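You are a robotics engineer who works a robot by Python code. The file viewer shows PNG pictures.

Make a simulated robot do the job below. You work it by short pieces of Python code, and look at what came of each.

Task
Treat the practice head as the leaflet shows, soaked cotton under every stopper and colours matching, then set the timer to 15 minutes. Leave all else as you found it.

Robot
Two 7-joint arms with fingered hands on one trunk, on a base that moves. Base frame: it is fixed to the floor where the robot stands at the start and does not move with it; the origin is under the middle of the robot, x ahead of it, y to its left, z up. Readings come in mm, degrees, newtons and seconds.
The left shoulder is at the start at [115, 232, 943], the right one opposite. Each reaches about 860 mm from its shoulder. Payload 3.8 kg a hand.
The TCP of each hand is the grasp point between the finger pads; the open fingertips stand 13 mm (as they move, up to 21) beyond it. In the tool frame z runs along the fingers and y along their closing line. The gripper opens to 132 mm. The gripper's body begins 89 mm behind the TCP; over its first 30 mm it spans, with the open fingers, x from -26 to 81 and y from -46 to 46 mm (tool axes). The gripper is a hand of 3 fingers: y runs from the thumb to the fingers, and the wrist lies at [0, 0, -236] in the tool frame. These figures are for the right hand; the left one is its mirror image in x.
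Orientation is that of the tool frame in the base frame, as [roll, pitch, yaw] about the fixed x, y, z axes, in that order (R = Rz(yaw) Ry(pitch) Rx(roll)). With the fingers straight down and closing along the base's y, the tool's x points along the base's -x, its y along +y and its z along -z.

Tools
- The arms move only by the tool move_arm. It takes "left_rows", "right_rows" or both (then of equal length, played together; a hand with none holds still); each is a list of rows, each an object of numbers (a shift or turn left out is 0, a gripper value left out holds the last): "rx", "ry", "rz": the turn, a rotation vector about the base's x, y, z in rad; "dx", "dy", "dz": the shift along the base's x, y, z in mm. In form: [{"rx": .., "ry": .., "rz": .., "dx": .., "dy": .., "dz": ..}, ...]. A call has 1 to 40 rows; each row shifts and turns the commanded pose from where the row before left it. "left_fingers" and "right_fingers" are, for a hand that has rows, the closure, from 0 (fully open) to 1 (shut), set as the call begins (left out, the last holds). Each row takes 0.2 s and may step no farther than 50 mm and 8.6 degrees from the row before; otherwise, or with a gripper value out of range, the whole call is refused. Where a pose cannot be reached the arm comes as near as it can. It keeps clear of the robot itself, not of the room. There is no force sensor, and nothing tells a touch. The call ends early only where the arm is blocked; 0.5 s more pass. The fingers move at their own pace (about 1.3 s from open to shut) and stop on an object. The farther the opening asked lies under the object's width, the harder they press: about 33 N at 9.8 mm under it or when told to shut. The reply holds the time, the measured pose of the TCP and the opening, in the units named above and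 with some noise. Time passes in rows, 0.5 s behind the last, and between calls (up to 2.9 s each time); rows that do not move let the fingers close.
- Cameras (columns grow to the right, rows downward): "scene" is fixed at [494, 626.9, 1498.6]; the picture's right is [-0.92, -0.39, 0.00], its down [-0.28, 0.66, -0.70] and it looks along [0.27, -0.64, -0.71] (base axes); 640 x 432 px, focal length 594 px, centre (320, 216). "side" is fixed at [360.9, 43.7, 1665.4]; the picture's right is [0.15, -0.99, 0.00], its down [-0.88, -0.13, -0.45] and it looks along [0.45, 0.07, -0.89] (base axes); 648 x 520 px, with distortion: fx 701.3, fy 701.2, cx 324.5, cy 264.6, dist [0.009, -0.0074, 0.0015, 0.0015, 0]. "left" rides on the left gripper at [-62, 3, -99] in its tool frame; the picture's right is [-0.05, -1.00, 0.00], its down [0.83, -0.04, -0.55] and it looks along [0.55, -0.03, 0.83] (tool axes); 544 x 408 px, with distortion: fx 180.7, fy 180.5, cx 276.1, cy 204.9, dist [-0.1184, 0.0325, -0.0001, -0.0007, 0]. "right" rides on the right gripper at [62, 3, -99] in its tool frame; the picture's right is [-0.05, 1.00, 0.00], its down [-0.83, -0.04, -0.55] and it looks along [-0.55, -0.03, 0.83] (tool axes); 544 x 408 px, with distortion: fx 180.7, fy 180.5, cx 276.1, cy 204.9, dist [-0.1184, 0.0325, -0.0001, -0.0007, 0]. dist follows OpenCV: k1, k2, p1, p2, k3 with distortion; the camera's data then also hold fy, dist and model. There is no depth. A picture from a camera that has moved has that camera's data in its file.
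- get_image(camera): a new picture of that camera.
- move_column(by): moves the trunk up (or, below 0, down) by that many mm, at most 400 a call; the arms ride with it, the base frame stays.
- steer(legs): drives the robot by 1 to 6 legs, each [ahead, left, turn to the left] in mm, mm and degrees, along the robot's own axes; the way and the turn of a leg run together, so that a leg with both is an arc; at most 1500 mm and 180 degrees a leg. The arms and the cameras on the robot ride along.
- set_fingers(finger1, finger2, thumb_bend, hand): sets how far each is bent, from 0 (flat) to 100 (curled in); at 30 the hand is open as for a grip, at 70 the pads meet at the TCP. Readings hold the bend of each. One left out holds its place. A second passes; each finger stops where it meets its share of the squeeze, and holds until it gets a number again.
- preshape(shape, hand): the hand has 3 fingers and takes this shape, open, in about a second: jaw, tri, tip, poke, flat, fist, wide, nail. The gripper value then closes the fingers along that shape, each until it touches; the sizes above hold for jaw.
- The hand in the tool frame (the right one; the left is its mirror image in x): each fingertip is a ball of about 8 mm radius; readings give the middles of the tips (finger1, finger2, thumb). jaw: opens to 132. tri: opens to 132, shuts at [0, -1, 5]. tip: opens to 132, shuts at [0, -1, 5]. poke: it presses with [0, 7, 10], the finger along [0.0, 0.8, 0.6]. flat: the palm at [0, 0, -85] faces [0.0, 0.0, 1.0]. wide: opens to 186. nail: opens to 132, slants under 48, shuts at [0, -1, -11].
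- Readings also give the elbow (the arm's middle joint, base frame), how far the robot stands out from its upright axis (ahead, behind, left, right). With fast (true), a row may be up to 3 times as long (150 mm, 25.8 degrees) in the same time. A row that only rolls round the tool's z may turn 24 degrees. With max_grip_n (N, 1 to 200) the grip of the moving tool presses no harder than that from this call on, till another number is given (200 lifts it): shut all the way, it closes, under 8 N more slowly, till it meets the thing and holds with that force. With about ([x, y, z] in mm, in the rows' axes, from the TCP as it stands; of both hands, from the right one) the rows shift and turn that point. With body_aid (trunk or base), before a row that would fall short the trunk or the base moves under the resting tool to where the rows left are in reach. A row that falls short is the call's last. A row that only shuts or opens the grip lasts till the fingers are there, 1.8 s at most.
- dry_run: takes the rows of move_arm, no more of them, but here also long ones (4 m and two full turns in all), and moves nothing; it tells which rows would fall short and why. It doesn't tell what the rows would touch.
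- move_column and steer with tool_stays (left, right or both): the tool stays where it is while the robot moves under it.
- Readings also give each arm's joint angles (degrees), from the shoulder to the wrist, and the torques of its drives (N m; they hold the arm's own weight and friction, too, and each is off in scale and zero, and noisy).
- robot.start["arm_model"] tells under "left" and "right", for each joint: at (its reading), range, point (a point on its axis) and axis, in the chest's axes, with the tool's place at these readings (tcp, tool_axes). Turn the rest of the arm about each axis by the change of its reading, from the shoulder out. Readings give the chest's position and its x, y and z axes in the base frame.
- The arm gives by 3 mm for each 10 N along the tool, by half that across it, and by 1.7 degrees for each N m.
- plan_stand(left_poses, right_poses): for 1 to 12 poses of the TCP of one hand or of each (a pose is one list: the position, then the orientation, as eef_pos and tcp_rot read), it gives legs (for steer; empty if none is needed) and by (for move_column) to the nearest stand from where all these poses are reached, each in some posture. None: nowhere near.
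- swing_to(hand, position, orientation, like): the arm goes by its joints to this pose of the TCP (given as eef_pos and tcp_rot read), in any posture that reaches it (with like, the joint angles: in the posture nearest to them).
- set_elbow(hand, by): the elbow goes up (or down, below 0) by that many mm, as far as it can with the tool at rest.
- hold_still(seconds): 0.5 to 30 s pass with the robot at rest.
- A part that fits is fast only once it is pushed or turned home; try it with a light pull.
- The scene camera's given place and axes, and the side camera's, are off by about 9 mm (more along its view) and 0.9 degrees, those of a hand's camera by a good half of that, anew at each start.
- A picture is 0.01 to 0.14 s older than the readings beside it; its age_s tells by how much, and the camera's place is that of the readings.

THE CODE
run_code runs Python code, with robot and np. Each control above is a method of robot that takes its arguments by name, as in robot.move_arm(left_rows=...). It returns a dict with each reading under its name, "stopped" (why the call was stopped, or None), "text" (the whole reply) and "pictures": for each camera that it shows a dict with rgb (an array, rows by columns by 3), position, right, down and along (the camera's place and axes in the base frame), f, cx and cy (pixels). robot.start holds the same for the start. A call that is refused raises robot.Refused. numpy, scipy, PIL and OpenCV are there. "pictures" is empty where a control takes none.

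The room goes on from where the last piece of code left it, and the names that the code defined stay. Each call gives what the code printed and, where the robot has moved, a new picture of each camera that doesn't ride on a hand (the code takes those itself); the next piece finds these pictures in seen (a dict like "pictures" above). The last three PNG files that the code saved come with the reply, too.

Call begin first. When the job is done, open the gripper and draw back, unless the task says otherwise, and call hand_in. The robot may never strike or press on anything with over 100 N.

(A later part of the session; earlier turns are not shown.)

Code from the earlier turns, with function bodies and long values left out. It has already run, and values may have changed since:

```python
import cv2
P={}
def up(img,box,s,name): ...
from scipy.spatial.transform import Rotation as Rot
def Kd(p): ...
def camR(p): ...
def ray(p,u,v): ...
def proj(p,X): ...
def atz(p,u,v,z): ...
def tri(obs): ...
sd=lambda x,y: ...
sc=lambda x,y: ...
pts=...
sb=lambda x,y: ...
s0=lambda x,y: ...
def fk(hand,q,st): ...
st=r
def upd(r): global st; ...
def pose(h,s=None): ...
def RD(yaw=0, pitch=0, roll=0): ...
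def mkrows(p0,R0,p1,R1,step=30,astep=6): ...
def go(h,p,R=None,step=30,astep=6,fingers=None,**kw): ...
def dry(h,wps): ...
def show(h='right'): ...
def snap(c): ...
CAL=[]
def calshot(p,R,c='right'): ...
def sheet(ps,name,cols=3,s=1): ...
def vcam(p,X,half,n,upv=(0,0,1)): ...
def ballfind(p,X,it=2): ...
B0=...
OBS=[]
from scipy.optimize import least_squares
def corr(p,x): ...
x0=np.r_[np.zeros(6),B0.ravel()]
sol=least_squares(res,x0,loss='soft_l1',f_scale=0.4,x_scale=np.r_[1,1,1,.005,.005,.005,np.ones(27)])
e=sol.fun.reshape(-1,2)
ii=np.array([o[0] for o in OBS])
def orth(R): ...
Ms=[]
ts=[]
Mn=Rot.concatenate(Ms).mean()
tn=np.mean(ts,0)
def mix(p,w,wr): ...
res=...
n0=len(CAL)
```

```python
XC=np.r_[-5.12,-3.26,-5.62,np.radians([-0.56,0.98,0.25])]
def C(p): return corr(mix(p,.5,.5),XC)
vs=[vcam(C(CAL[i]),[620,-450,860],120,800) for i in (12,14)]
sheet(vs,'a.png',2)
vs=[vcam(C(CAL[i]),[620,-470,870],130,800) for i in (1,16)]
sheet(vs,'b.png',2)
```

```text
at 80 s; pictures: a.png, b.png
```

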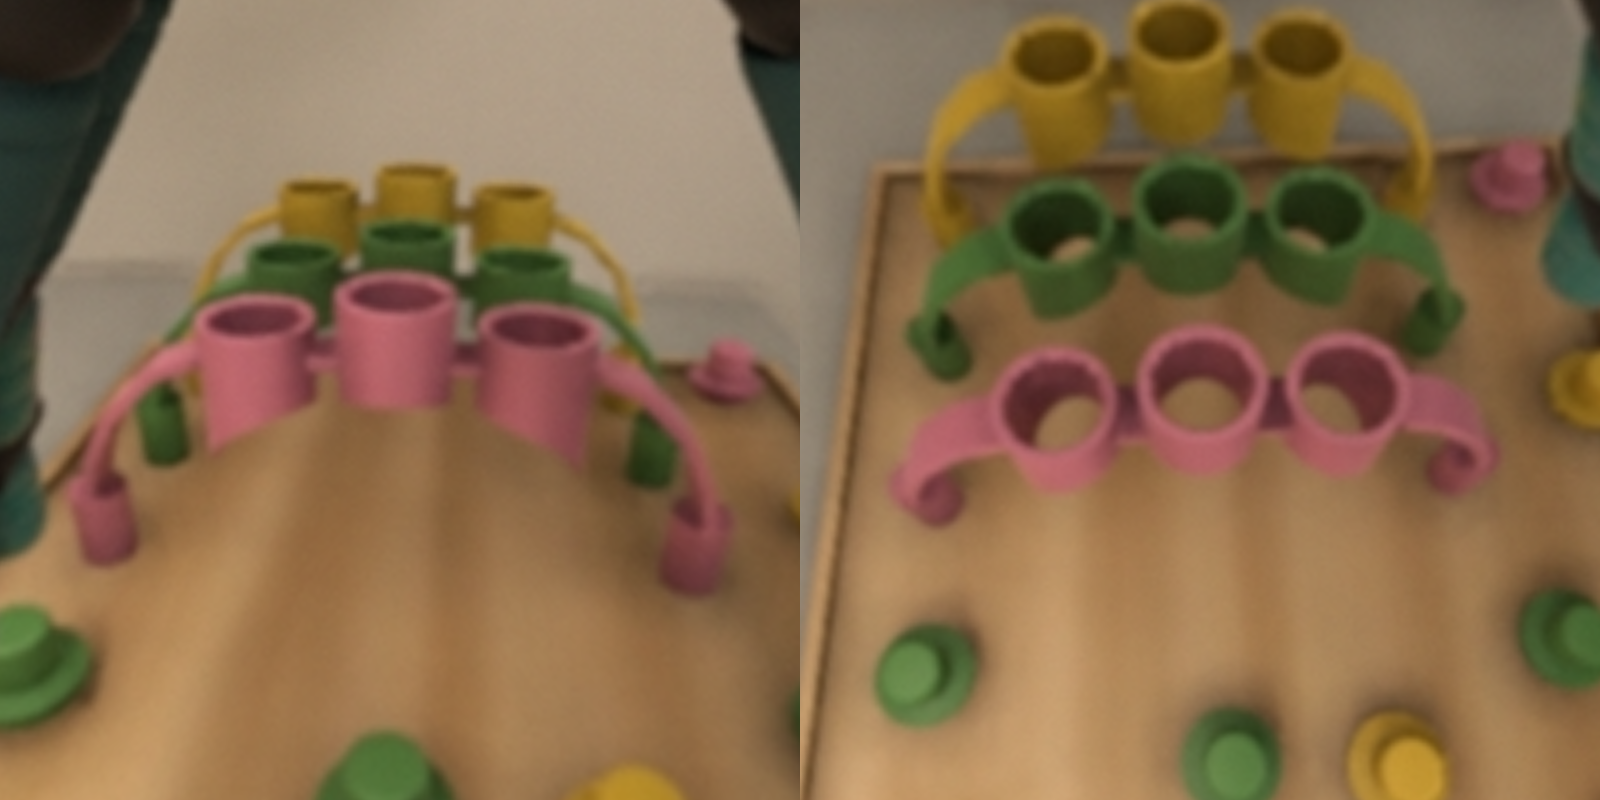

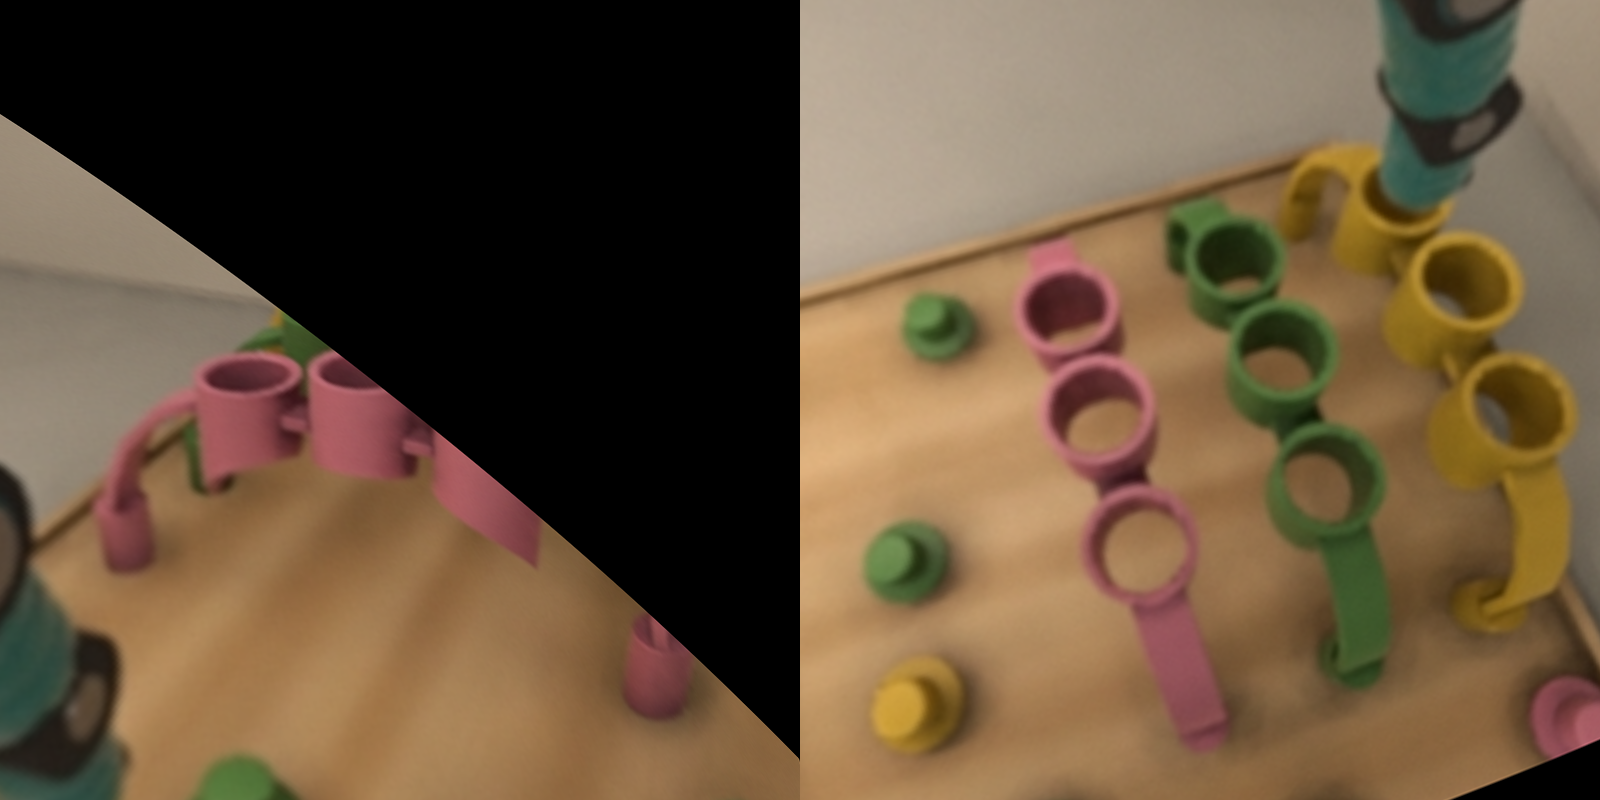

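```python
print('dark frame on floor',atz(P['left'],255,258,0),atz(P['left'],200,290,0),atz(P['left'],292,268,0))
go('right',[560,-260,1020],RD(0))
upd(robot.steer(legs=[[-40,80,0],[0,0,30]])); show(); show('left'); print(st['stands out'])
for nm,p,R in [('farlime',[790,222,900],RD(-5)),('farlime hi',[790,222,980],RD(-5)),('gball',[531,-161,823],RD(0)),('gball hi',[531,-161,950],RD(0)),('yarch',[612,-550,900],RD(-5)),('yarch hi',[612,-550,1000],RD(-5)),('pstop',[475,-555,830],RD(0))]:
    print(nm,dry('right',[([620,-100,1000],RD(0)),(p,R)]).split('\nright fingertips')[0])
```

```text
dark frame on floor [-792.01  428.52    0.  ] [-1386.48  1051.16     0.  ] [-918.78   82.92    0.  ]
right [595.5, 48.7, 1021.1] [179.9, -0.1, -150.3] w 130.8 q [105.0, 89.5, -63.4, 125.5, 110.6, -94.6, -27.2] elb [580.4, -249.6, 1217.9] base [132.8, 81.7, 30.2] t 85.0
left [131.0, 573.0, 940.8] [-179.9, 0.0, -149.7] w 131.9 q [157.9, 146.8, -125.9, 139.8, -90.0, 107.9, -61.8] elb [-149.5, 534.8, 1085.5] base [132.8, 81.7, 30.2] t 85.0
[432.0, 280.0, 606.0, 576.0]
farlime every row is in reach
farlime hi every row is in reach
gball every row is in reach
gball hi right hand would fall short: row 2 (row 2: joint 2, 4 at its end (1 is at the shoulder); short by 12.0 mm and 0.0 degrees; another posture of the arm reaches the last pose; with body_aid the robot looks for a place from which the rows are in reach)
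yarch every row is in reach
yarch hi every row is in reach
pstop right hand would fall short: row 2 (row 2: joint 2 at its end (1 is at the shoulder); short by 329.0 mm and 0.0 degrees; another posture of the arm reaches the last pose; with body_aid the robot looks for a place from which the rows are in reach)
at 85 s; pictures: scene, side
```

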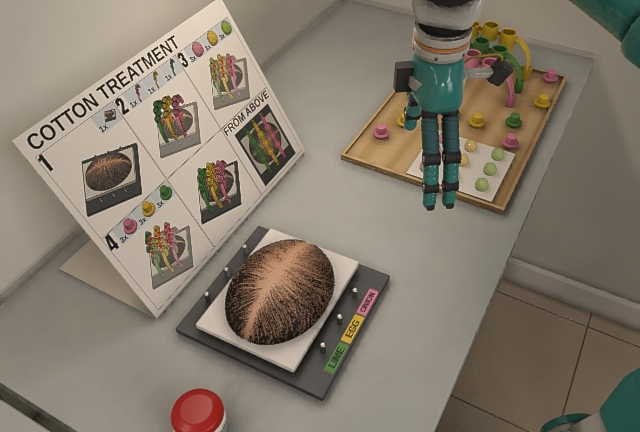

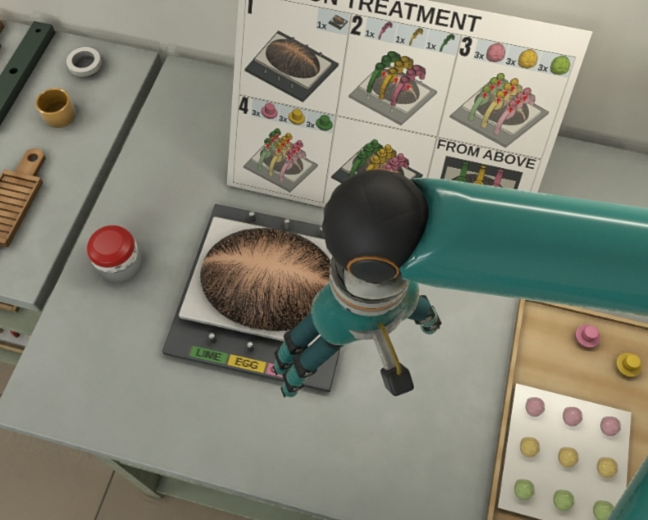

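```python
n1=len(CAL)
for p,R in [([720,120,1000],RD(40)),([745,130,980],RD(85)),([745,200,980],RD(85)),([800,170,980],RD(40,10)),([745,175,980],RD(-5)),([700,180,940],RD(-5)),([745,190,980],RD(-60)),([745,170,980],RD(-95)),([660,130,900],RD(20))]:
    calshot(p,R)
sheet(CAL[n1:],'a.png',3,1)
```

```text
right [721.9, 119.9, 1000.1] [179.8, -0.1, -139.9] w 130.8 q [103.9, 71.5, -67.4, 93.0, 99.8, -97.1, -53.8] elb [620.5, -161.2, 1194.2] base [132.8, 81.7, 30.2] t 87.0
right [743.9, 131.5, 979.9] [179.9, 0.2, -95.4] w 130.8 q [101.7, 67.8, -66.9, 86.9, 96.7, -96.2, -101.8] elb [631.0, -143.3, 1181.2] base [132.8, 81.7, 30.2] t 89.5
right [745.2, 199.3, 980.2] [180.0, 0.2, -94.9] w 130.8 q [105.1, 56.0, -67.5, 75.7, 94.2, -97.5, -101.6] elb [634.3, -75.7, 1174.9] base [132.8, 81.7, 30.2] t 91.1
right [799.2, 171.5, 981.1] [179.9, -10.3, -139.7] w 130.8 q [108.6, 46.1, -71.7, 43.9, 94.2, -106.6, -78.1] elb [624.8, -14.4, 1176.2] base [132.8, 81.7, 30.2] t 93.5
right [744.4, 172.2, 979.6] [-179.8, 0.0, 175.1] w 130.8 q [105.7, 61.1, -70.8, 80.6, 96.9, -95.5, -11.5] elb [631.9, -102.8, 1184.0] base [132.8, 81.7, 30.2] t 96.3
right [698.7, 178.9, 939.5] [-179.8, 0.0, 175.1] w 130.8 q [101.8, 61.7, -71.0, 91.8, 95.1, -91.3, -2.1] elb [634.4, -110.4, 1165.3] base [132.7, 81.7, 30.2] t 97.7
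right [745.7, 191.2, 978.9] [179.7, 0.1, 119.7] w 130.8 q [108.0, 58.5, -72.3, 77.6, 97.0, -95.0, 43.9] elb [633.3, -87.3, 1184.7] base [132.8, 81.7, 30.2] t 100.6
right [745.2, 171.4, 979.3] [-179.8, -0.2, 84.9] w 130.8 q [108.6, 62.4, -73.8, 80.9, 99.0, -94.3, 78.3] elb [633.0, -103.7, 1190.1] base [132.8, 81.7, 30.2] t 102.8
right [658.4, 129.3, 900.0] [180.0, 0.4, -160.4] w 130.8 q [94.2, 70.7, -70.2, 108.8, 92.2, -86.0, -20.1] elb [623.5, -169.0, 1155.4] base [132.7, 81.7, 30.2] t 107.6
at 108 s; pictures: scene, side, a.png
```

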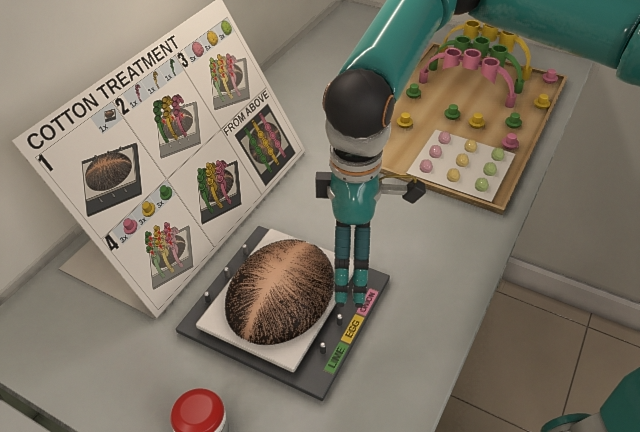

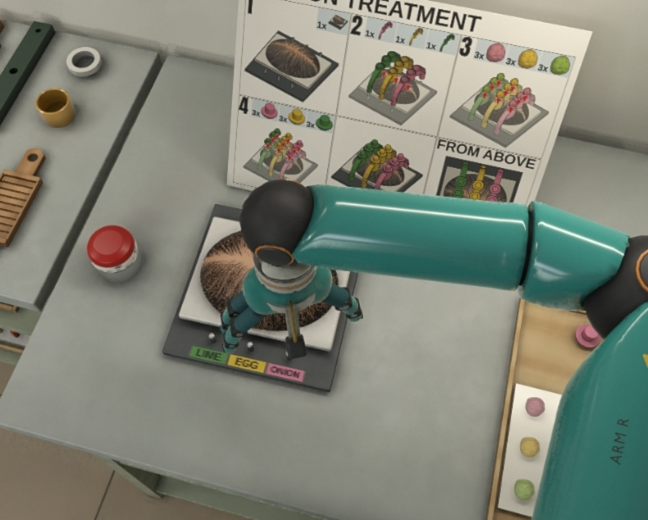

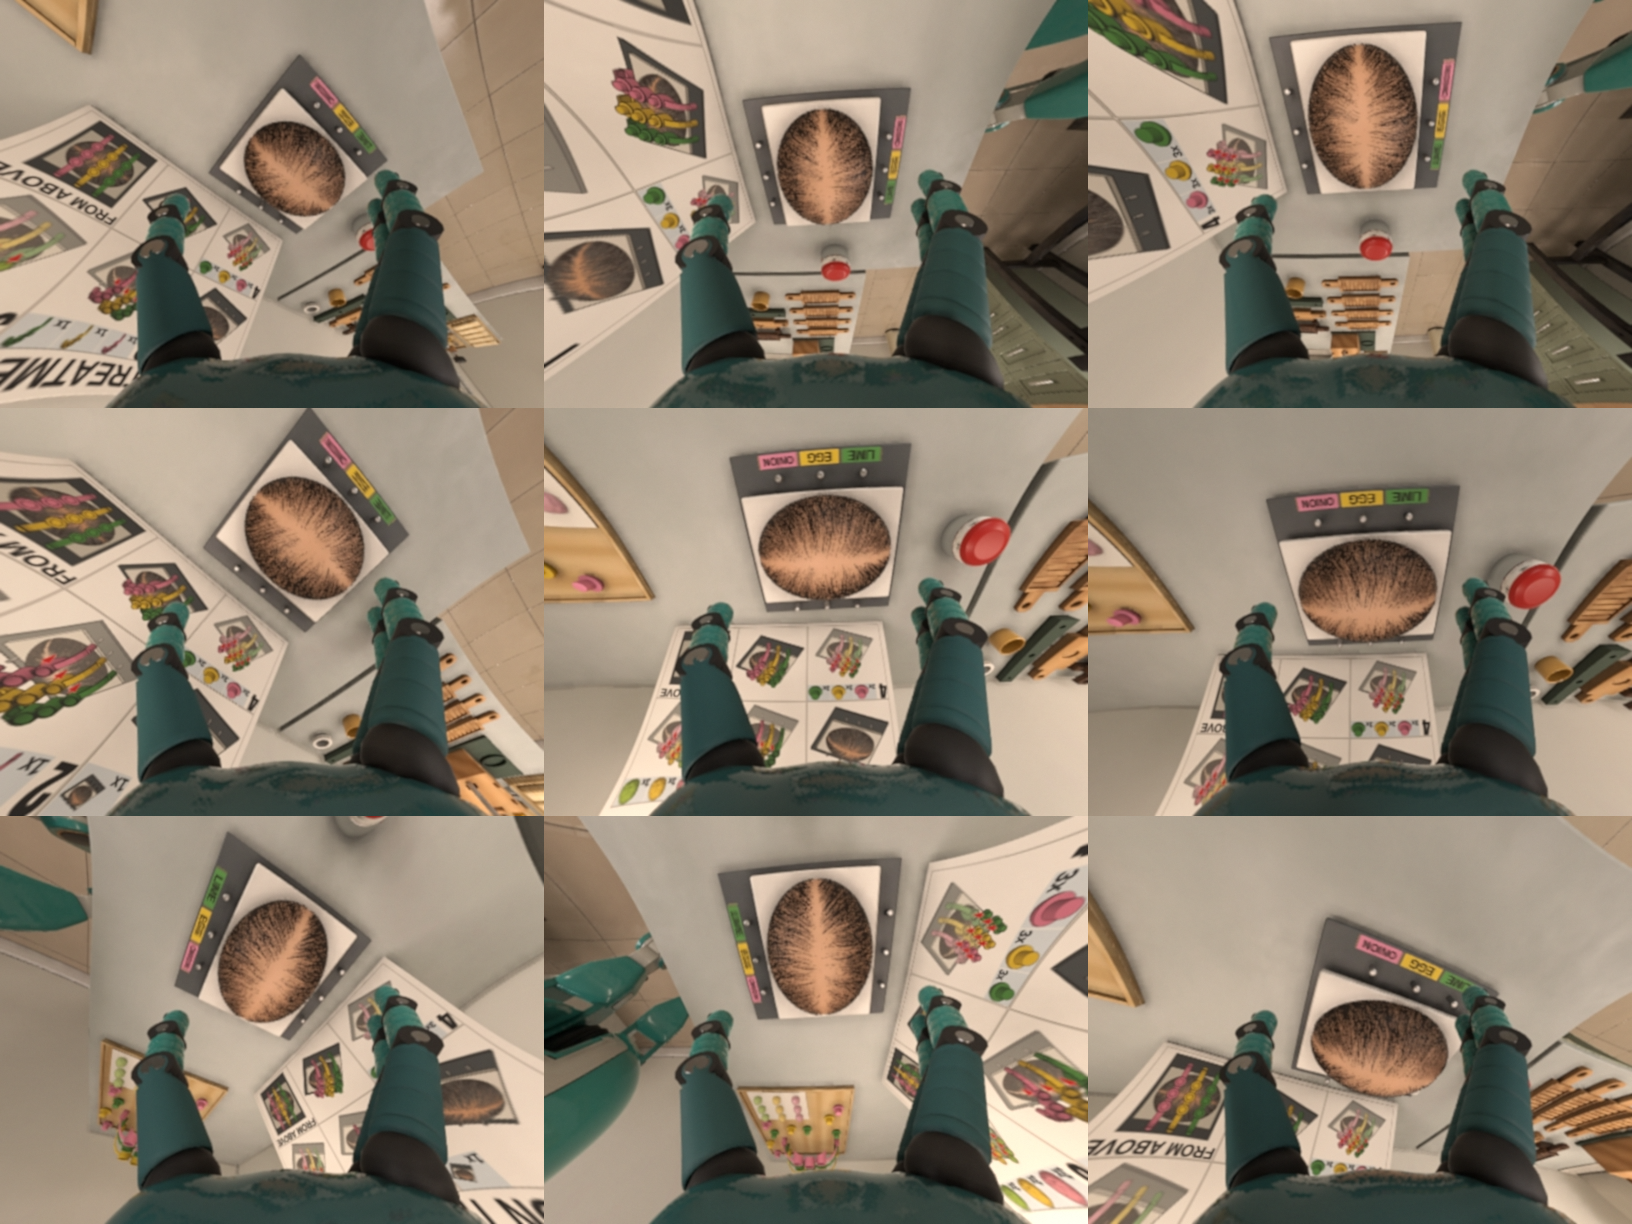

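```python
def fproj(p,X):
    X=np.atleast_2d(X); c=(X-np.asarray(p['position']))@camR(p); K,ds=Kd(p)
    z=np.where(c[:,2]>1e-3,c[:,2],1e-3)
    x=c[:,0]/z;y=c[:,1]/z;r2=x*x+y*y;k=1+ds[0]*r2+ds[1]*r2*r2
    xd=x*k+2*ds[2]*x*y+ds[3]*(r2+2*x*x);yd=y*k+ds[2]*(r2+2*y*y)+2*ds[3]*x*y
    return np.c_[K[0,0]*xd+K[0,2],K[1,1]*yd+K[1,2]]
def ortho(p,X,e1,e2,half,n,img=None):
    g=np.linspace(-half,half,n); a,b=np.meshgrid(g,g)
    W=np.array(X)+a[...,None]*np.array(e1)+b[...,None]*np.array(e2)
    uv=np.clip(fproj(p,W.reshape(-1,3)),-1e4,1e4).reshape(n,n,2).astype(np.float32)
    return cv2.remap(p['rgb'] if img is None else img,uv[...,0],uv[...,1],cv2.INTER_CUBIC),uv
EX=np.array([0,-1.,0]);EY=np.array([-1.,0,0])
# first fix the fixed cameras roughly and view the orthos
ims=[ortho(C(CAL[i]),[738,175,818],EX,EY,140,560)[0] for i in (n1+2,n1+4,n1+7)]+[ortho(C(CAL[n1+3]),[738,175,818],EX,EY,140,560)[0]]+[ortho(P[c],[738,175,810],EX,EY,140,560)[0] for c in('side','scene')]
sheet(ims,'a.png',3)
```

```text
at 108 s; pictures: a.png
```

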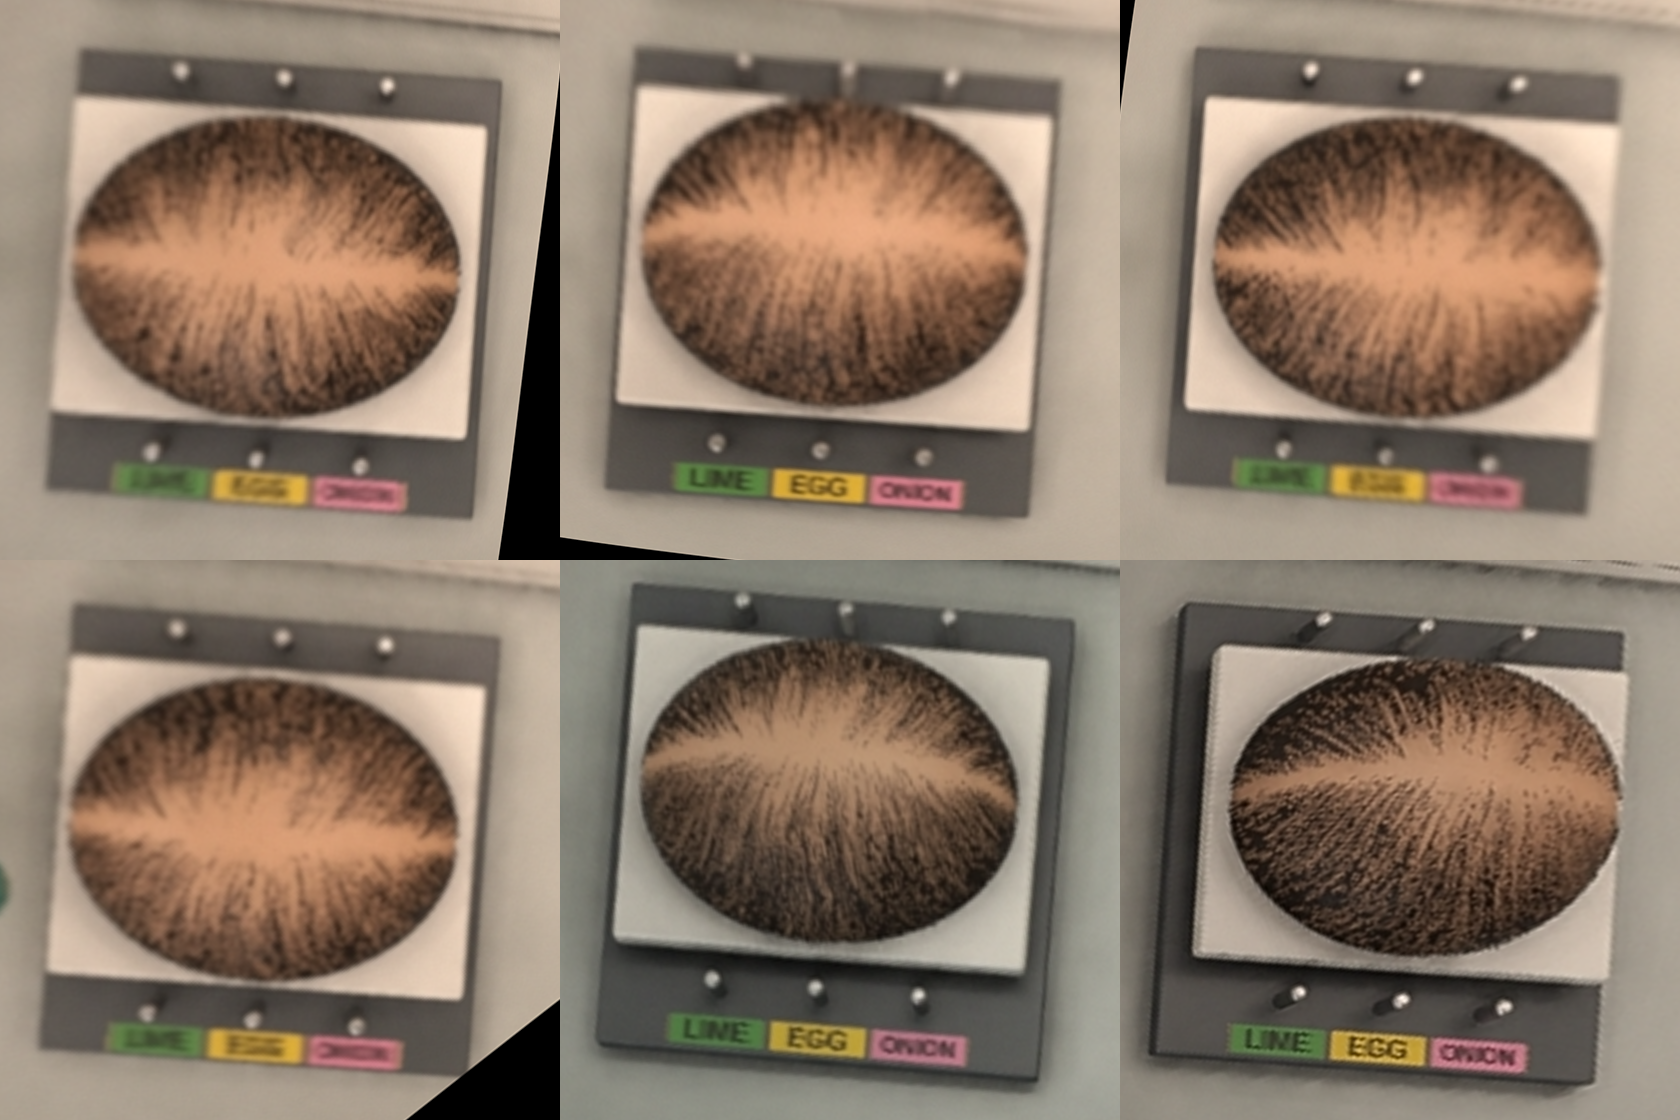

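```python
from scipy.sparse import lil_matrix
def o2w(X,half,n,u,v,e1=EX,e2=EY): return np.array(X)+(u/(n-1)*2-1)*half*np.array(e1)+(v/(n-1)*2-1)*half*np.array(e2)
H0=[738,175,818]
FE=[]  # features: dict X,e1,e2,half,kind
for j in range(9): FE.append(dict(X=sol.x[6:].reshape(-1,3)[j].copy(),kind='ball'))
for u,v in [(160,479),(258,486),(357,493),(210,483),(308,490)]: FE.append(dict(X=o2w(H0,140,560,u,v),e1=EX,e2=EY,half=16,kind='pl'))
FR=[dict(p=mix(p,.5,.5),hand=True) for p in CAL]+[dict(p=P['side'],hand=False),dict(p=P['scene'],hand=False)]
for f in FR: f['d']=np.zeros(6)
def fcam(f): return corr(corr(f['p'],XC),f['d']) if f['hand'] else corr(f['p'],f['d'])
# hand mask (open hand)
stack=np.stack([p['rgb'] for p in CAL]).astype(float); med=np.median(stack,0)
hm=((med[...,0]<med[...,1]*0.85)|(med.sum(2)<230)).astype(np.uint8); hm=cv2.dilate(cv2.morphologyEx(hm,cv2.MORPH_CLOSE,np.ones((15,15))),np.ones((9,9)))
def patchobs(fe,cams,search=8,thr=0.8):
    X,e1,e2,h=fe['X'],fe['e1'],fe['e2'],fe['half']; nrm=np.cross(e1,e2); s=h/20
    ns=int(round(search/s)); out=[];pa={}
    for i,c in enumerate(cams):
        d=X-c['position'];D=np.linalg.norm(d); ca=d@nrm/D
        if d@c['along']/D<0.45 or abs(ca)<0.35: continue
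        im,uv=ortho(c,X,e1,e2,h+ns*s,41+2*ns); u=uv[ns:-ns,ns:-ns]; Hh,Ww=c['rgb'].shape[:2]
        if u.min()<2 or u[...,0].max()>Ww-3 or u[...,1].max()>Hh-3: continue
        if Ww==544 and hm[u[...,1].astype(int),u[...,0].astype(int)].mean()>0.01: continue
        J=np.array([u[20,21]-u[20,20],u[21,20]-u[20,20]]); rs=1/np.linalg.svd(J)[1].min()
        if rs>6: continue
        pa[i]=(im.astype(np.float32),rs)
    if len(pa)<2: return []
    ref=min(pa,key=lambda i:pa[i][1])
    for i,(im,rs) in pa.items():
        sg=np.sqrt(max(rs**2-pa[ref][1]**2,0))*0.7+0.3
        T=cv2.GaussianBlur(pa[ref][0],(0,0),sg)[ns:-ns,ns:-ns]
        m=cv2.matchTemplate(im,T,cv2.TM_CCOEFF_NORMED); _,mx,_,(a,b)=cv2.minMaxLoc(m)
        if mx<thr or a in(0,2*ns) or b in(0,2*ns): continue
        g=np.array([m[b,a+1]-m[b,a-1],m[b+1,a]-m[b-1,a]])/2
        xy=(m[b+1,a+1]+m[b-1,a-1]-m[b+1,a-1]-m[b-1,a+1])/4
        Hs=np.array([[m[b,a+1]+m[b,a-1]-2*m[b,a],xy],[xy,m[b+1,a]+m[b-1,a]-2*m[b,a]]])
        if np.linalg.eigvalsh(Hs).max()>-1e-3: continue
        dd=-np.linalg.solve(Hs,g)
        if abs(dd).max()>1.2: continue
        out.append((i,fproj(cams[i],X+(a+dd[0]-ns)*s*e1+(b+dd[1]-ns)*s*e2)[0]))
    return out if len(out)>1 else []
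def getobs(search=8):
    cams=[fcam(f) for f in FR]; O=[]
    for j,fe in enumerate(FE):
        if fe['kind']=='ball':
            for i,c in enumerate(cams):
                d=fe['X']-c['position']; D=np.linalg.norm(d)
                if d@c['along']/D<0.5 or D/c['f']>2.2: continue
                r=ballfind(c,fe['X'],3)
                if r is not None and r[2]<0.7 and 9.5<r[1]<12: O.append((i,j,r[0]))
        else: O+=[(i,j,uv) for i,uv in patchobs(fe,cams,search)]
    return O
def BA(O,sp=0.45,sr=0.06,spx=0.25):
    global XC
    nf=len(FR);I=np.array([o[0] for o in O]);Jx=np.array([o[1] for o in O]);UV=np.array([o[2] for o in O])
    X0=np.array([fe['X'] for fe in FE])
    x0=np.r_[XC,np.concatenate([f['d'] for f in FR]),X0.ravel()]
    sg=np.concatenate([np.r_[[sp]*3,[np.radians(sr)]*3] if f['hand'] else np.r_[[15]*3,[0.03]*3] for f in FR])
    def rs(x):
        X=x[6+6*nf:].reshape(-1,3); e=np.zeros((len(O),2))
        for i,f in enumerate(FR):
            k=I==i
            if not k.any(): continue
            c=corr(corr(f['p'],x[:6]) if f['hand'] else f['p'],x[6+6*i:12+6*i]); e[k]=fproj(c,X[Jx[k]])-UV[k]
        return np.r_[e.ravel()/spx,x[6:6+6*nf]/sg,(X-X0).ravel()/50]
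    sc=np.r_[np.tile([1,1,1,.004,.004,.004],nf+1),np.ones(X0.size)]
    S=lil_matrix((2*len(O)+6*nf+X0.size,len(x0)),dtype=int)
    for k,(i,j,_) in enumerate(O):
        S[2*k:2*k+2,:6]=1;S[2*k:2*k+2,6+6*i:12+6*i]=1;S[2*k:2*k+2,6+6*nf+3*j:9+6*nf+3*j]=1
    for k in range(6*nf+X0.size): S[2*len(O)+k,6+k]=1
    from scipy.optimize._numdiff import approx_derivative,group_columns
    grp=group_columns(S.tocsr())
    x=x0.copy()
    for it in range(8):
        r=rs(x); Jm=approx_derivative(rs,x,sparsity=(S.tocsr(),grp),abs_step=1e-5).toarray()
        w=np.ones(len(r)); en=np.repeat(np.linalg.norm(r[:2*len(O)].reshape(-1,2),axis=1),2)
        if it>1: w[:2*len(O)]=1/(1+(en/2.5)**2)
        A=Jm.T@(Jm*w[:,None]); x=x-np.linalg.solve(A,Jm.T@(w*r))
    cov=np.linalg.inv(A); r=rs(x)
    XC=x[:6]
    for i,f in enumerate(FR): f['d']=x[6+6*i:12+6*i]
    for j,fe in enumerate(FE): fe['X']=x[6+6*nf+3*j:9+6*nf+3*j]
    e=r[:2*len(O)].reshape(-1,2)*spx
    print('n',len(O),'med err',np.median(np.linalg.norm(e,axis=1)).round(2),'XC',XC[:3],np.degrees(XC[3:]),'sd',np.sqrt(np.diag(cov))[:3],np.degrees(np.sqrt(np.diag(cov))[3:6]))
    return e
O=getobs(10); e=BA(O)
for f in FR[-2:]: print(f['d'][:3],np.degrees(f['d'][3:]),sum(FR[o[0]] is f for o in O))
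cs,cc=fcam(FR[-2]),fcam(FR[-1])
LL=tri([(cs,228,186),(cc,156,317)]);LR=tri([(cs,517,251),(cc,305,151)]);LT=tri([(cs,592,32),(cc,219,-3)]);print(LL,LR,LT)
print(np.array([fe['X'] for fe in FE]))
```

```text
n 164 med err 0.11 XC [-2.15 -2.14 -5.62] [-0.14  0.07  0.25] sd [0.31 0.56 0.66] [0.09 0.06 0.06]
[-5.47  7.06  6.81] [ 0.17  0.22 -0.2 ] 9
[ 6.85 -2.89  1.75] [-0.06 -0.27  0.82] 8
(array([896.75, 267.37, 804.31]), [0.8, 0.8]) (array([ 851.5 , -149.45,  802.91]), [0.9, 0.9]) (array([1001.04, -166.32, 1063.98]), [0.1, 0.1])
[[ 630.49 -172.15  818.82]
 [ 625.47 -216.87  818.84]
 [ 620.44 -261.59  819.02]
 [ 580.62 -166.5   818.56]
 [ 575.58 -211.26  818.76]
 [ 570.62 -256.02  818.74]
 [ 530.79 -160.98  818.54]
 [ 525.86 -205.73  818.77]
 [ 520.87 -250.47  818.82]
 [ 637.83  237.16  812.93]
 [ 634.    187.06  812.47]
 [ 632.12  137.28  812.68]
 [ 635.98  211.79  812.93]
 [ 633.79  162.27  813.07]]
at 108 s; pictures: none, as the robot has not moved
```

```python
l1=LR[0]-LL[0]; Lw=np.linalg.norm(l1); l1/=Lw; l2=LT[0]-LR[0]; l2-=l1*(l2@l1); Lh=np.linalg.norm(l2); l2/=Lh; print(Lw,Lh,l1,l2)
Lc=LL[0]+l1*Lw/2+l2*Lh/2
imL=ortho(cc,Lc,l1,-l2,220,440)[0]
g=cv2.GaussianBlur(cv2.cvtColor(imL,cv2.COLOR_RGB2GRAY),(0,0),2)
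mk=np.zeros_like(g); mk[int(220-Lh/2+22):int(220+Lh/2-22),int(220-Lw/2+22):int(220+Lw/2-22)]=1
cs_=cv2.goodFeaturesToTrack(g,45,0.05,32,mask=mk,blockSize=15)[:,0]
for u,v in cs_: FE.append(dict(X=o2w(Lc,220,440,u,v,l1,-l2),e1=l1,e2=-l2,half=24,kind='pl'))
pc=ortho(fcam(FR[0]),[575,-210,809],EX,EY,110,440)[0]
for it in range(2):
    O=getobs(10); e=BA(O)
for f in FR[-2:]: print(f['d'][:3],np.degrees(f['d'][3:]),sum(FR[o[0]] is f for o in O))
print(np.array([fe['X'] for fe in FE[:14]]))
I=np.array([o[0] for o in O])
for i,f in enumerate(FR): print(i,(I==i).sum(),f['d'][:3],np.degrees(f['d'][3:]), np.abs(e[I==i]).mean().round(2) if (I==i).any() else '')
sheet([imL,pc],'a.png',2)
```

```text
419.2787338986972 301.33853204243513 [-0.11 -0.99 -0.  ] [ 0.5  -0.06  0.87]
n 437 med err 0.08 XC [-2.07 -1.94 -5.82] [-0.11  0.07  0.21] sd [0.16 0.44 0.59] [0.03 0.03 0.03]
n 437 med err 0.08 XC [-2.06 -1.91 -5.86] [-0.11  0.07  0.21] sd [0.16 0.44 0.59] [0.03 0.03 0.03]
[-5.22  3.07  7.64] [-0.11  0.2  -0.22] 51
[ 7.23 -3.54  0.35] [-0.11 -0.29  0.73] 49
[[ 630.42 -172.16  819.05]
 [ 625.45 -216.9   819.05]
 [ 620.45 -261.56  819.26]
 [ 580.56 -166.56  818.87]
 [ 575.57 -211.31  819.04]
 [ 570.63 -256.07  818.95]
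 [ 530.74 -161.1   818.91]
 [ 525.86 -205.81  819.12]
 [ 520.86 -250.59  818.85]
 [ 637.01  237.2   812.54]
 [ 633.78  187.23  812.58]
 [ 631.9   137.21  812.7 ]
 [ 636.1   212.21  812.82]
 [ 633.7   162.    813.06]]
0 20 [0.61 0.24 0.13] [-0.06 -0.    0.05] 0.07
1 14 [-0.25  0.4   0.84] [ 0.01 -0.07  0.01] 0.09
2 20 [-0.23 -0.99 -0.18] [ 0.04 -0.01 -0.03] 0.08
3 14 [-0.09 -0.13 -0.19] [ 0.02  0.05 -0.06] 0.05
4 18 [0.06 0.08 0.38] [-0.    0.05 -0.02] 0.06
5 24 [-0.06  0.41  0.14] [-0.05  0.02  0.  ] 0.05
6 9 [0.22 0.15 0.22] [ 0.01 -0.07  0.02] 0.1
7 9 [ 0.27 -0.25 -0.35] [0.02 0.01 0.03] 0.07
8 22 [-1.18 -0.01  0.11] [-0.04 -0.07 -0.01] 0.09
9 22 [-0.45 -0.5   0.87] [ 0.02 -0.07 -0.02] 0.09
10 9 [-0.23 -0.17  0.09] [ 0.01 -0.02 -0.  ] 0.11
11 9 [-0.27  0.16 -0.11] [ 0.   -0.   -0.04] 0.06
12 3 [-0.34 -0.   -0.41] [ 0.01 -0.05  0.01] 0.1
13 3 [-0.22 -0.05 -0.27] [ 0.01 -0.02 -0.01] 0.05
14 0 [0. 0. 0.] [0. 0. 0.] 
15 0 [0. 0. 0.] [0. 0. 0.] 
16 12 [ 0.3   0.26 -0.16] [0.01 0.01 0.07] 0.05
17 22 [ 0.5  -0.2  -0.03] [ 0.01 -0.    0.04] 0.07
18 10 [0.05 0.13 0.05] [-0.    0.01 -0.  ] 0.06
19 6 [ 0.38  0.3  -0.25] [-0.01  0.02  0.02] 0.07
20 15 [-0.56 -0.9   0.22] [ 0.07 -0.01 -0.04] 0.05
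21 18 [ 0.03  0.16 -0.19] [ 0.    0.03 -0.03] 0.05
22 15 [ 0.77 -0.04 -0.2 ] [0.   0.05 0.03] 0.06
23 22 [ 0.24 -0.01 -0.5 ] [-0.01  0.04 -0.03] 0.08
24 10 [ 0.45  0.93 -0.52] [-0.08  0.06  0.04] 0.1
25 11 [-0.    0.03  0.3 ] [-0.    0.04 -0.03] 0.05
26 51 [-5.22  3.07  7.64] [-0.11  0.2  -0.22] 0.04
27 49 [ 7.23 -3.54  0.35] [-0.11 -0.29  0.73] 0.04
at 108 s; pictures: a.png
```

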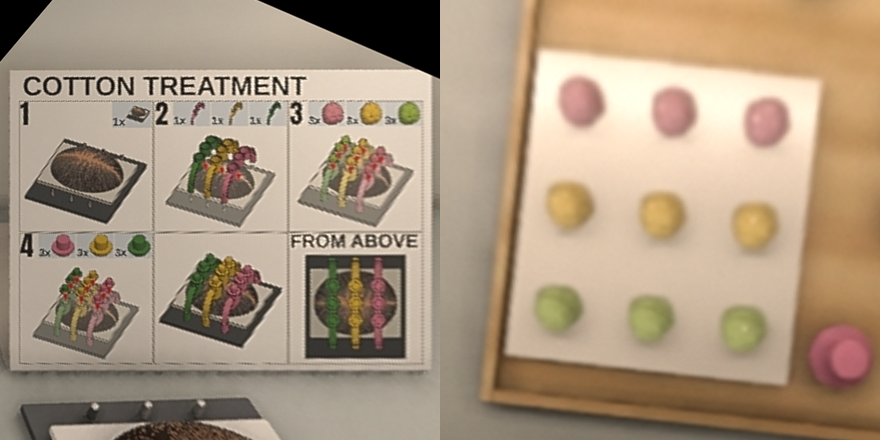

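```python
from scipy.ndimage import map_coordinates
from scipy.optimize import minimize
CAM=[fcam(f) for f in FR]; DSIDE=FR[-2]['d'].copy(); DSCENE=FR[-1]['d'].copy()
def samp(c,W):
    if 'sp' not in c or c['sp'][0] is not c['rgb']:
        from scipy.ndimage import spline_filter
        c['sp']=(c['rgb'],[spline_filter(c['rgb'][...,k].astype(float),3) for k in range(3)])
    uv=fproj(c,W); return np.stack([map_coordinates(s,[uv[:,1],uv[:,0]],order=3,prefilter=False,mode='nearest') for s in c['sp'][1]],1),uv
TH=np.linspace(0,2*np.pi,48,endpoint=False); CIR=np.c_[np.cos(TH),np.sin(TH),0*TH]
def ringscore(cams,X,ri,ro,dl=1.0):
    s=0
    for c in cams:
        for r,w in((ri,1.),(ro,1.)):
            if r is None: continue
            a,uv=samp(c,np.r_[X+CIR*(r-dl),X+CIR*(r+dl)])
            d=np.linalg.norm(a[:48]-a[48:],axis=1)
            s+=w*np.sqrt(d+1).mean()
    return s/len(cams)
def fitring(cams,X,ri,ro,fixr=False,grid=6,fixz=False):
    X=np.array(X,float)
    if grid:
        best=max(((ringscore(cams,X+[a,b,c],ri,ro,1.3),a,b,c) for a in np.arange(-grid,grid+.1,2) for b in np.arange(-grid,grid+.1,2) for c in ([0] if fixz else np.arange(-grid,grid+.1,3))))
        X=X+best[1:]
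    def un(x): return np.r_[x[:2],X[2] if fixz else x[2]],(ri if fixr or ri is None else x[3]),(ro if fixr or ro is None else x[4])
    x0=np.r_[X,ri or 0,ro or 0]
    r=minimize(lambda x:-ringscore(cams,*un(x)),x0,method='Nelder-Mead',options=dict(initial_simplex=np.r_[[x0],x0+np.eye(5)*0.8],xatol=0.03,fatol=1e-3,maxiter=400))
    return un(r.x)+(-r.fun,)
V14=vcam(CAM[14],[620,-450,860],120,800);V16=vcam(CAM[16],[620,-470,870],130,800)
init={'p':[((1057,402),(1068,297)),((1202,378),(1099,410)),((1348,388),(1140,543))],'g':[((1057,222),(1236,259)),((1189,199),(1282,353)),((1318,211),(1327,482))],'y':[((1055,53),(1400,195)),((1179,34),(1466,286)),((1299,44),(1517,410))]}
ARCH={}
for k,L in init.items():
    ARCH[k]=[]
    for n,(a,b) in enumerate(L):
        X,_=tri([(V14,a[0]-800,a[1]),(V16,b[0]-800,b[1])])
        cams=[CAM[i] for i in ((13,14,15,16) if k!='y' else ((13,14,16) if n else (13,14)))]
        r=fitring(cams,X,12,15,grid=2); print(k,n,X,_,r[0],np.round(r[1:],2)); ARCH[k].append(r[0])
    ARCH[k]=np.array(ARCH[k])
```

```text
p 0 [ 659.63 -444.84  891.73] [2.2, 2.2] [ 659.11 -442.03  888.69] [12.57 12.58 15.62]
p 1 [ 621.49 -439.33  897.8 ] [0.1, 0.1] [ 621.2  -437.75  896.71] [12.77 12.77 15.31]
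p 2 [ 584.67 -432.95  889.97] [0.3, 0.3] [ 583.37 -433.77  888.94] [12.64 16.34 12.8 ]
g 0 [ 651.25 -500.04  888.54] [0.6, 0.6] [ 652.72 -497.74  889.01] [12.5  12.5  12.74]
g 1 [ 613.47 -493.71  896.87] [0.8, 0.8] [ 614.89 -493.49  897.19] [12.62 12.62 12.42]
g 2 [ 576.41 -487.65  889.4 ] [1.3, 1.3] [ 577.17 -489.53  889.14] [12.55 12.56 11.75]
y 0 [ 642.93 -554.33  898.14] [1.3, 1.3] [ 646.81 -553.44  897.91] [12.03 12.03 13.1 ]
y 1 [ 605.18 -550.21  902.23] [1.2, 1.2] [ 608.8  -549.34  904.84] [12.38 12.37 14.78]
y 2 [ 568.43 -543.03  897.88] [1.9, 1.9] [ 571.14 -545.16  898.14] [12.45 15.9  11.67]
at 108 s; pictures: none, as the robot has not moved
```

```python
def draw(v,W,col=(0,255,255),closed=True,th=1):
    uv=fproj(v,W); cv2.polylines(v['rgb'],[np.round(uv*16).astype(np.int32)],closed,col,th,cv2.LINE_AA,4)
def dcyl(v,X,r,h,col=(0,255,255),ax=None):
    X=np.array(X,float); Rm=np.eye(3) if ax is None else ax
    z=Rm[:,2]; c=CIR@Rm.T
    draw(v,X+c*r,col);
    if h:
        draw(v,X+c*r+z*h,col)
        s=np.cross(X-v['position'],z); s/=np.linalg.norm(s)
        for k in(-1,1): draw(v,np.array([X+k*r*s,X+k*r*s+z*h]),col,False)
cs,cc=CAM[-2],CAM[-1]
PEG={}
for k in ['nL','nE','nO','fL','fE','fO']:
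    a,b=pts[k]; X,er=tri([(cs,)+sd(*a)[1:],(cc,)+sc(*b)[1:]]); PEG[k]=X; print(k,X,er)
ims=[]
for k in ['nL','nO','fL','fO']:
    for i in (n1+1,n1+2,n1+3,n1+4,n1+6,n1+7,-2,-1):
        v=vcam(CAM[i],PEG[k]-[0,0,6],16,200); dcyl(v,np.r_[PEG[k][:2],812.6],3.7,14); ims.append(v)
sheet(ims,'a.png',8)
ims=[]
def archpts(c,yaw):
    u=np.array([np.cos(np.radians(yaw)),np.sin(np.radians(yaw)),0]); return u
u=archpts(0,-6.25)
for sgn in(1,-1):
    F=np.r_[ARCH['p'].mean(0)[:2],808]+sgn*93*u
    for i in (1,12,13,14,15,-1):
        v=vcam(CAM[i],F+[0,0,12],25,260); dcyl(v,F,8,22); ims.append(v)
sheet(ims,'b.png',6)
```

```text
nL [656.86 233.96 829.5 ] [0.2, 0.2]
nE [652.86 184.16 829.04] [0.2, 0.2]
nO [649.08 134.27 828.54] [0.2, 0.2]
fL [839.76 219.43 829.04] [0.3, 0.3]
fE [835.79 169.84 829.14] [0.5, 0.5]
fO [832.06 119.89 828.6 ] [0.1, 0.1]
at 108 s; pictures: a.png, b.png
```

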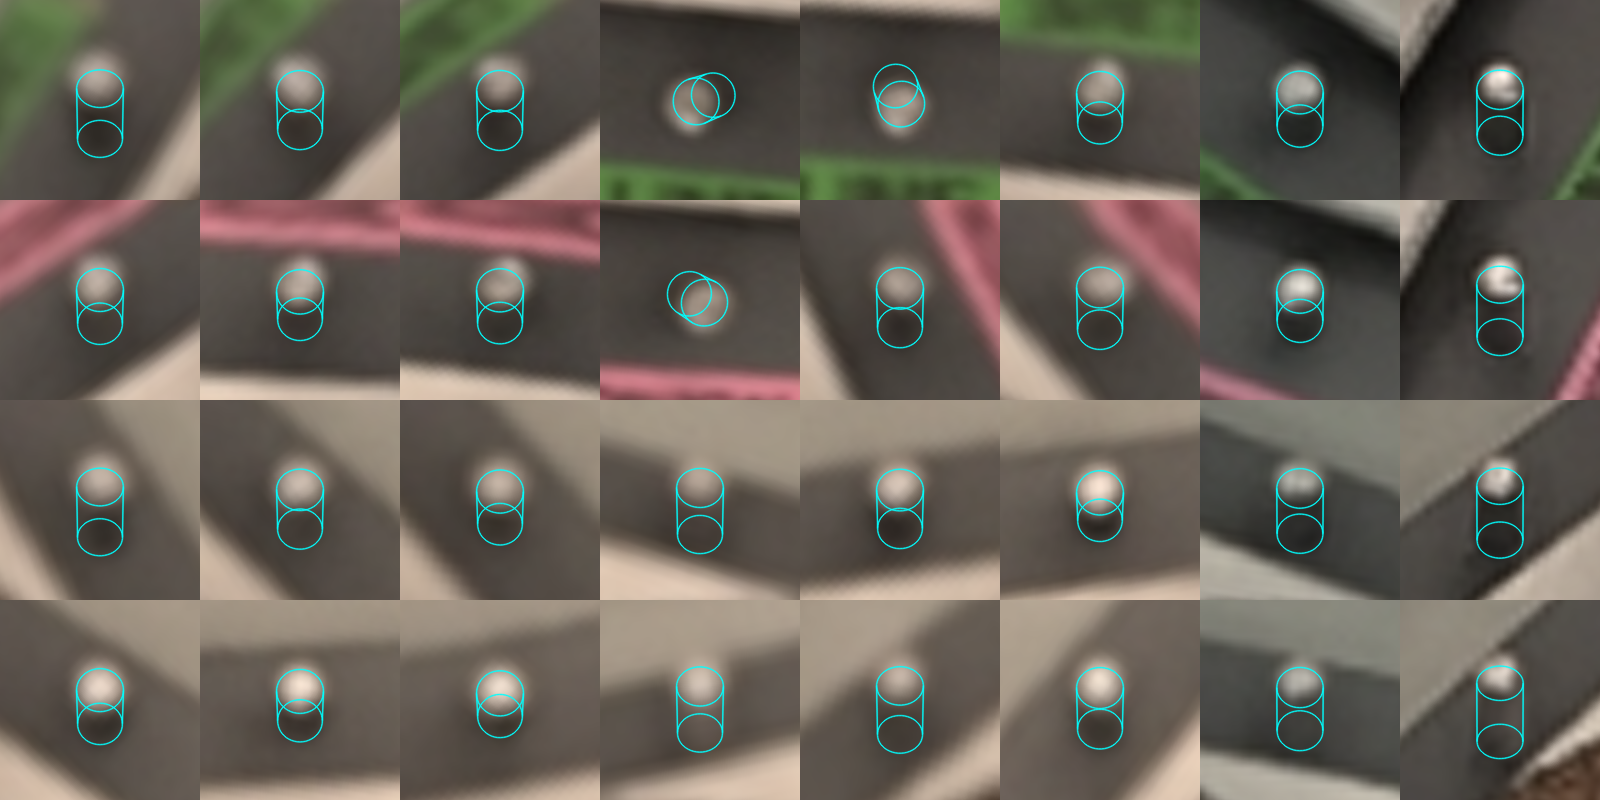

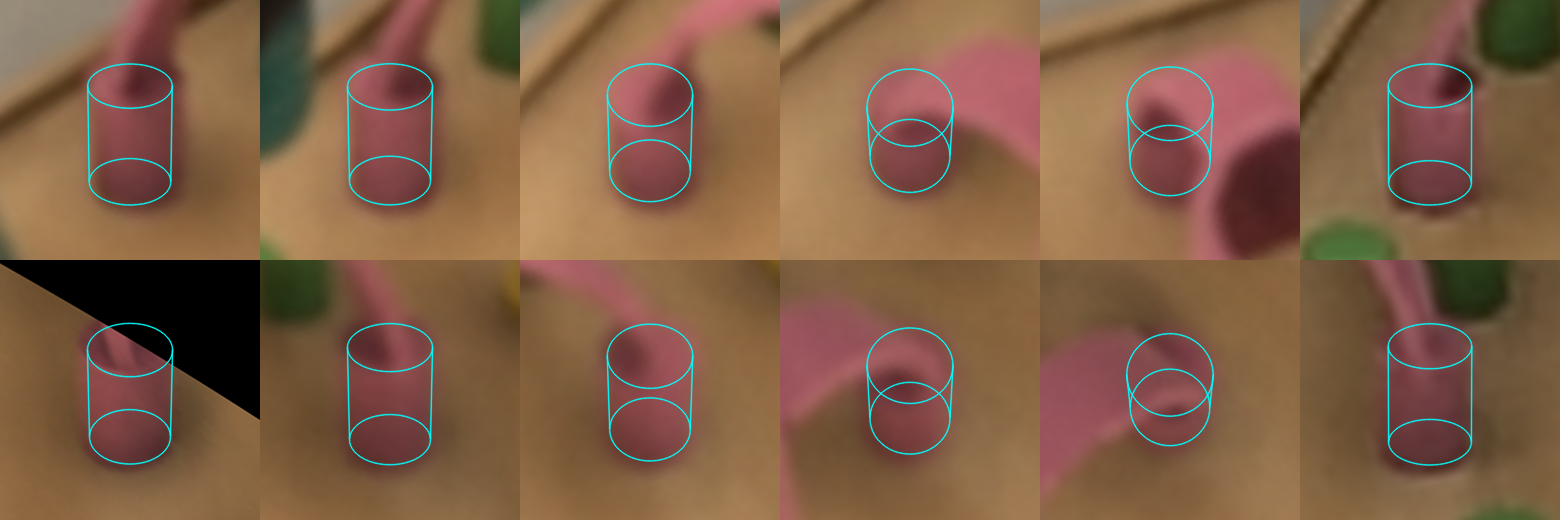

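```python
def C(p): return corr(mix(p,.5,.5),XC)
def toolpose(p):
    m=mix(p,.5,.5); R=Rot.from_matrix(camR(m))*Mn.inv(); return m['position']-R.apply(tn),R
def fix(c):
    p=snap(c); return corr(p,DSIDE if c=='side' else DSCENE)
go('right',[650,40,930],RD(23))
def grip(w,h='right',n=1,**kw):
    return upd(robot.move_arm(**{h+'_rows':[{}]*n,h+'_fingers':float(np.clip(1-w/132,0,1))},**kw))
ims=[]
for w in (40,28):
    grip(w); upd(robot.hold_still(seconds=0.6)); print(st['right_gripper_width'],st['right_fingertips'])
    p=snap('right'); t,R=toolpose(p); c=C(p); Rm=R.as_matrix()
    im,_=ortho(c,t+R.apply([0,0,-25]),Rm[:,1],Rm[:,2],80,801); im=im.copy()
    for g in range(-80,81,10):
        cv2.line(im,(400+g*5,0),(400+g*5,800),(255,255,255) if g else (255,0,0),1); 
    for g in range(-100,51,10):
        cv2.line(im,(0,400+(g+25)*5),(800,400+(g+25)*5),(255,255,255) if g else (255,0,0),1)
    for tp in st['right_fingertips']:
        v=dict(rgb=im); o=R.inv().apply(c['position']-t); tp=np.array(tp); k=o[0]/(o[0]-tp[0]); q=o+(tp-o)*k
        cv2.circle(im,(int(400+q[1]*5),int(400+(q[2]+25)*5)),int(40*k),(255,255,0),1)
    ims.append(im)
sheet(ims,'a.png',2)
s=fix('side'); sheet([vcam(s,t+[0,0,20],80,700),vcam(fix('scene'),t+[0,0,20],80,700)],'b.png',2)
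```

```text
40.2 [[12.0, 27.3, 4.8], [-11.1, 28.6, 4.9], [-0.5, -29.4, 3.7]]
28.2 [[12.5, 21.8, 4.1], [-11.8, 21.8, 5.3], [0.1, -22.6, 3.9]]
at 113 s; pictures: scene, side, a.png, b.png
```

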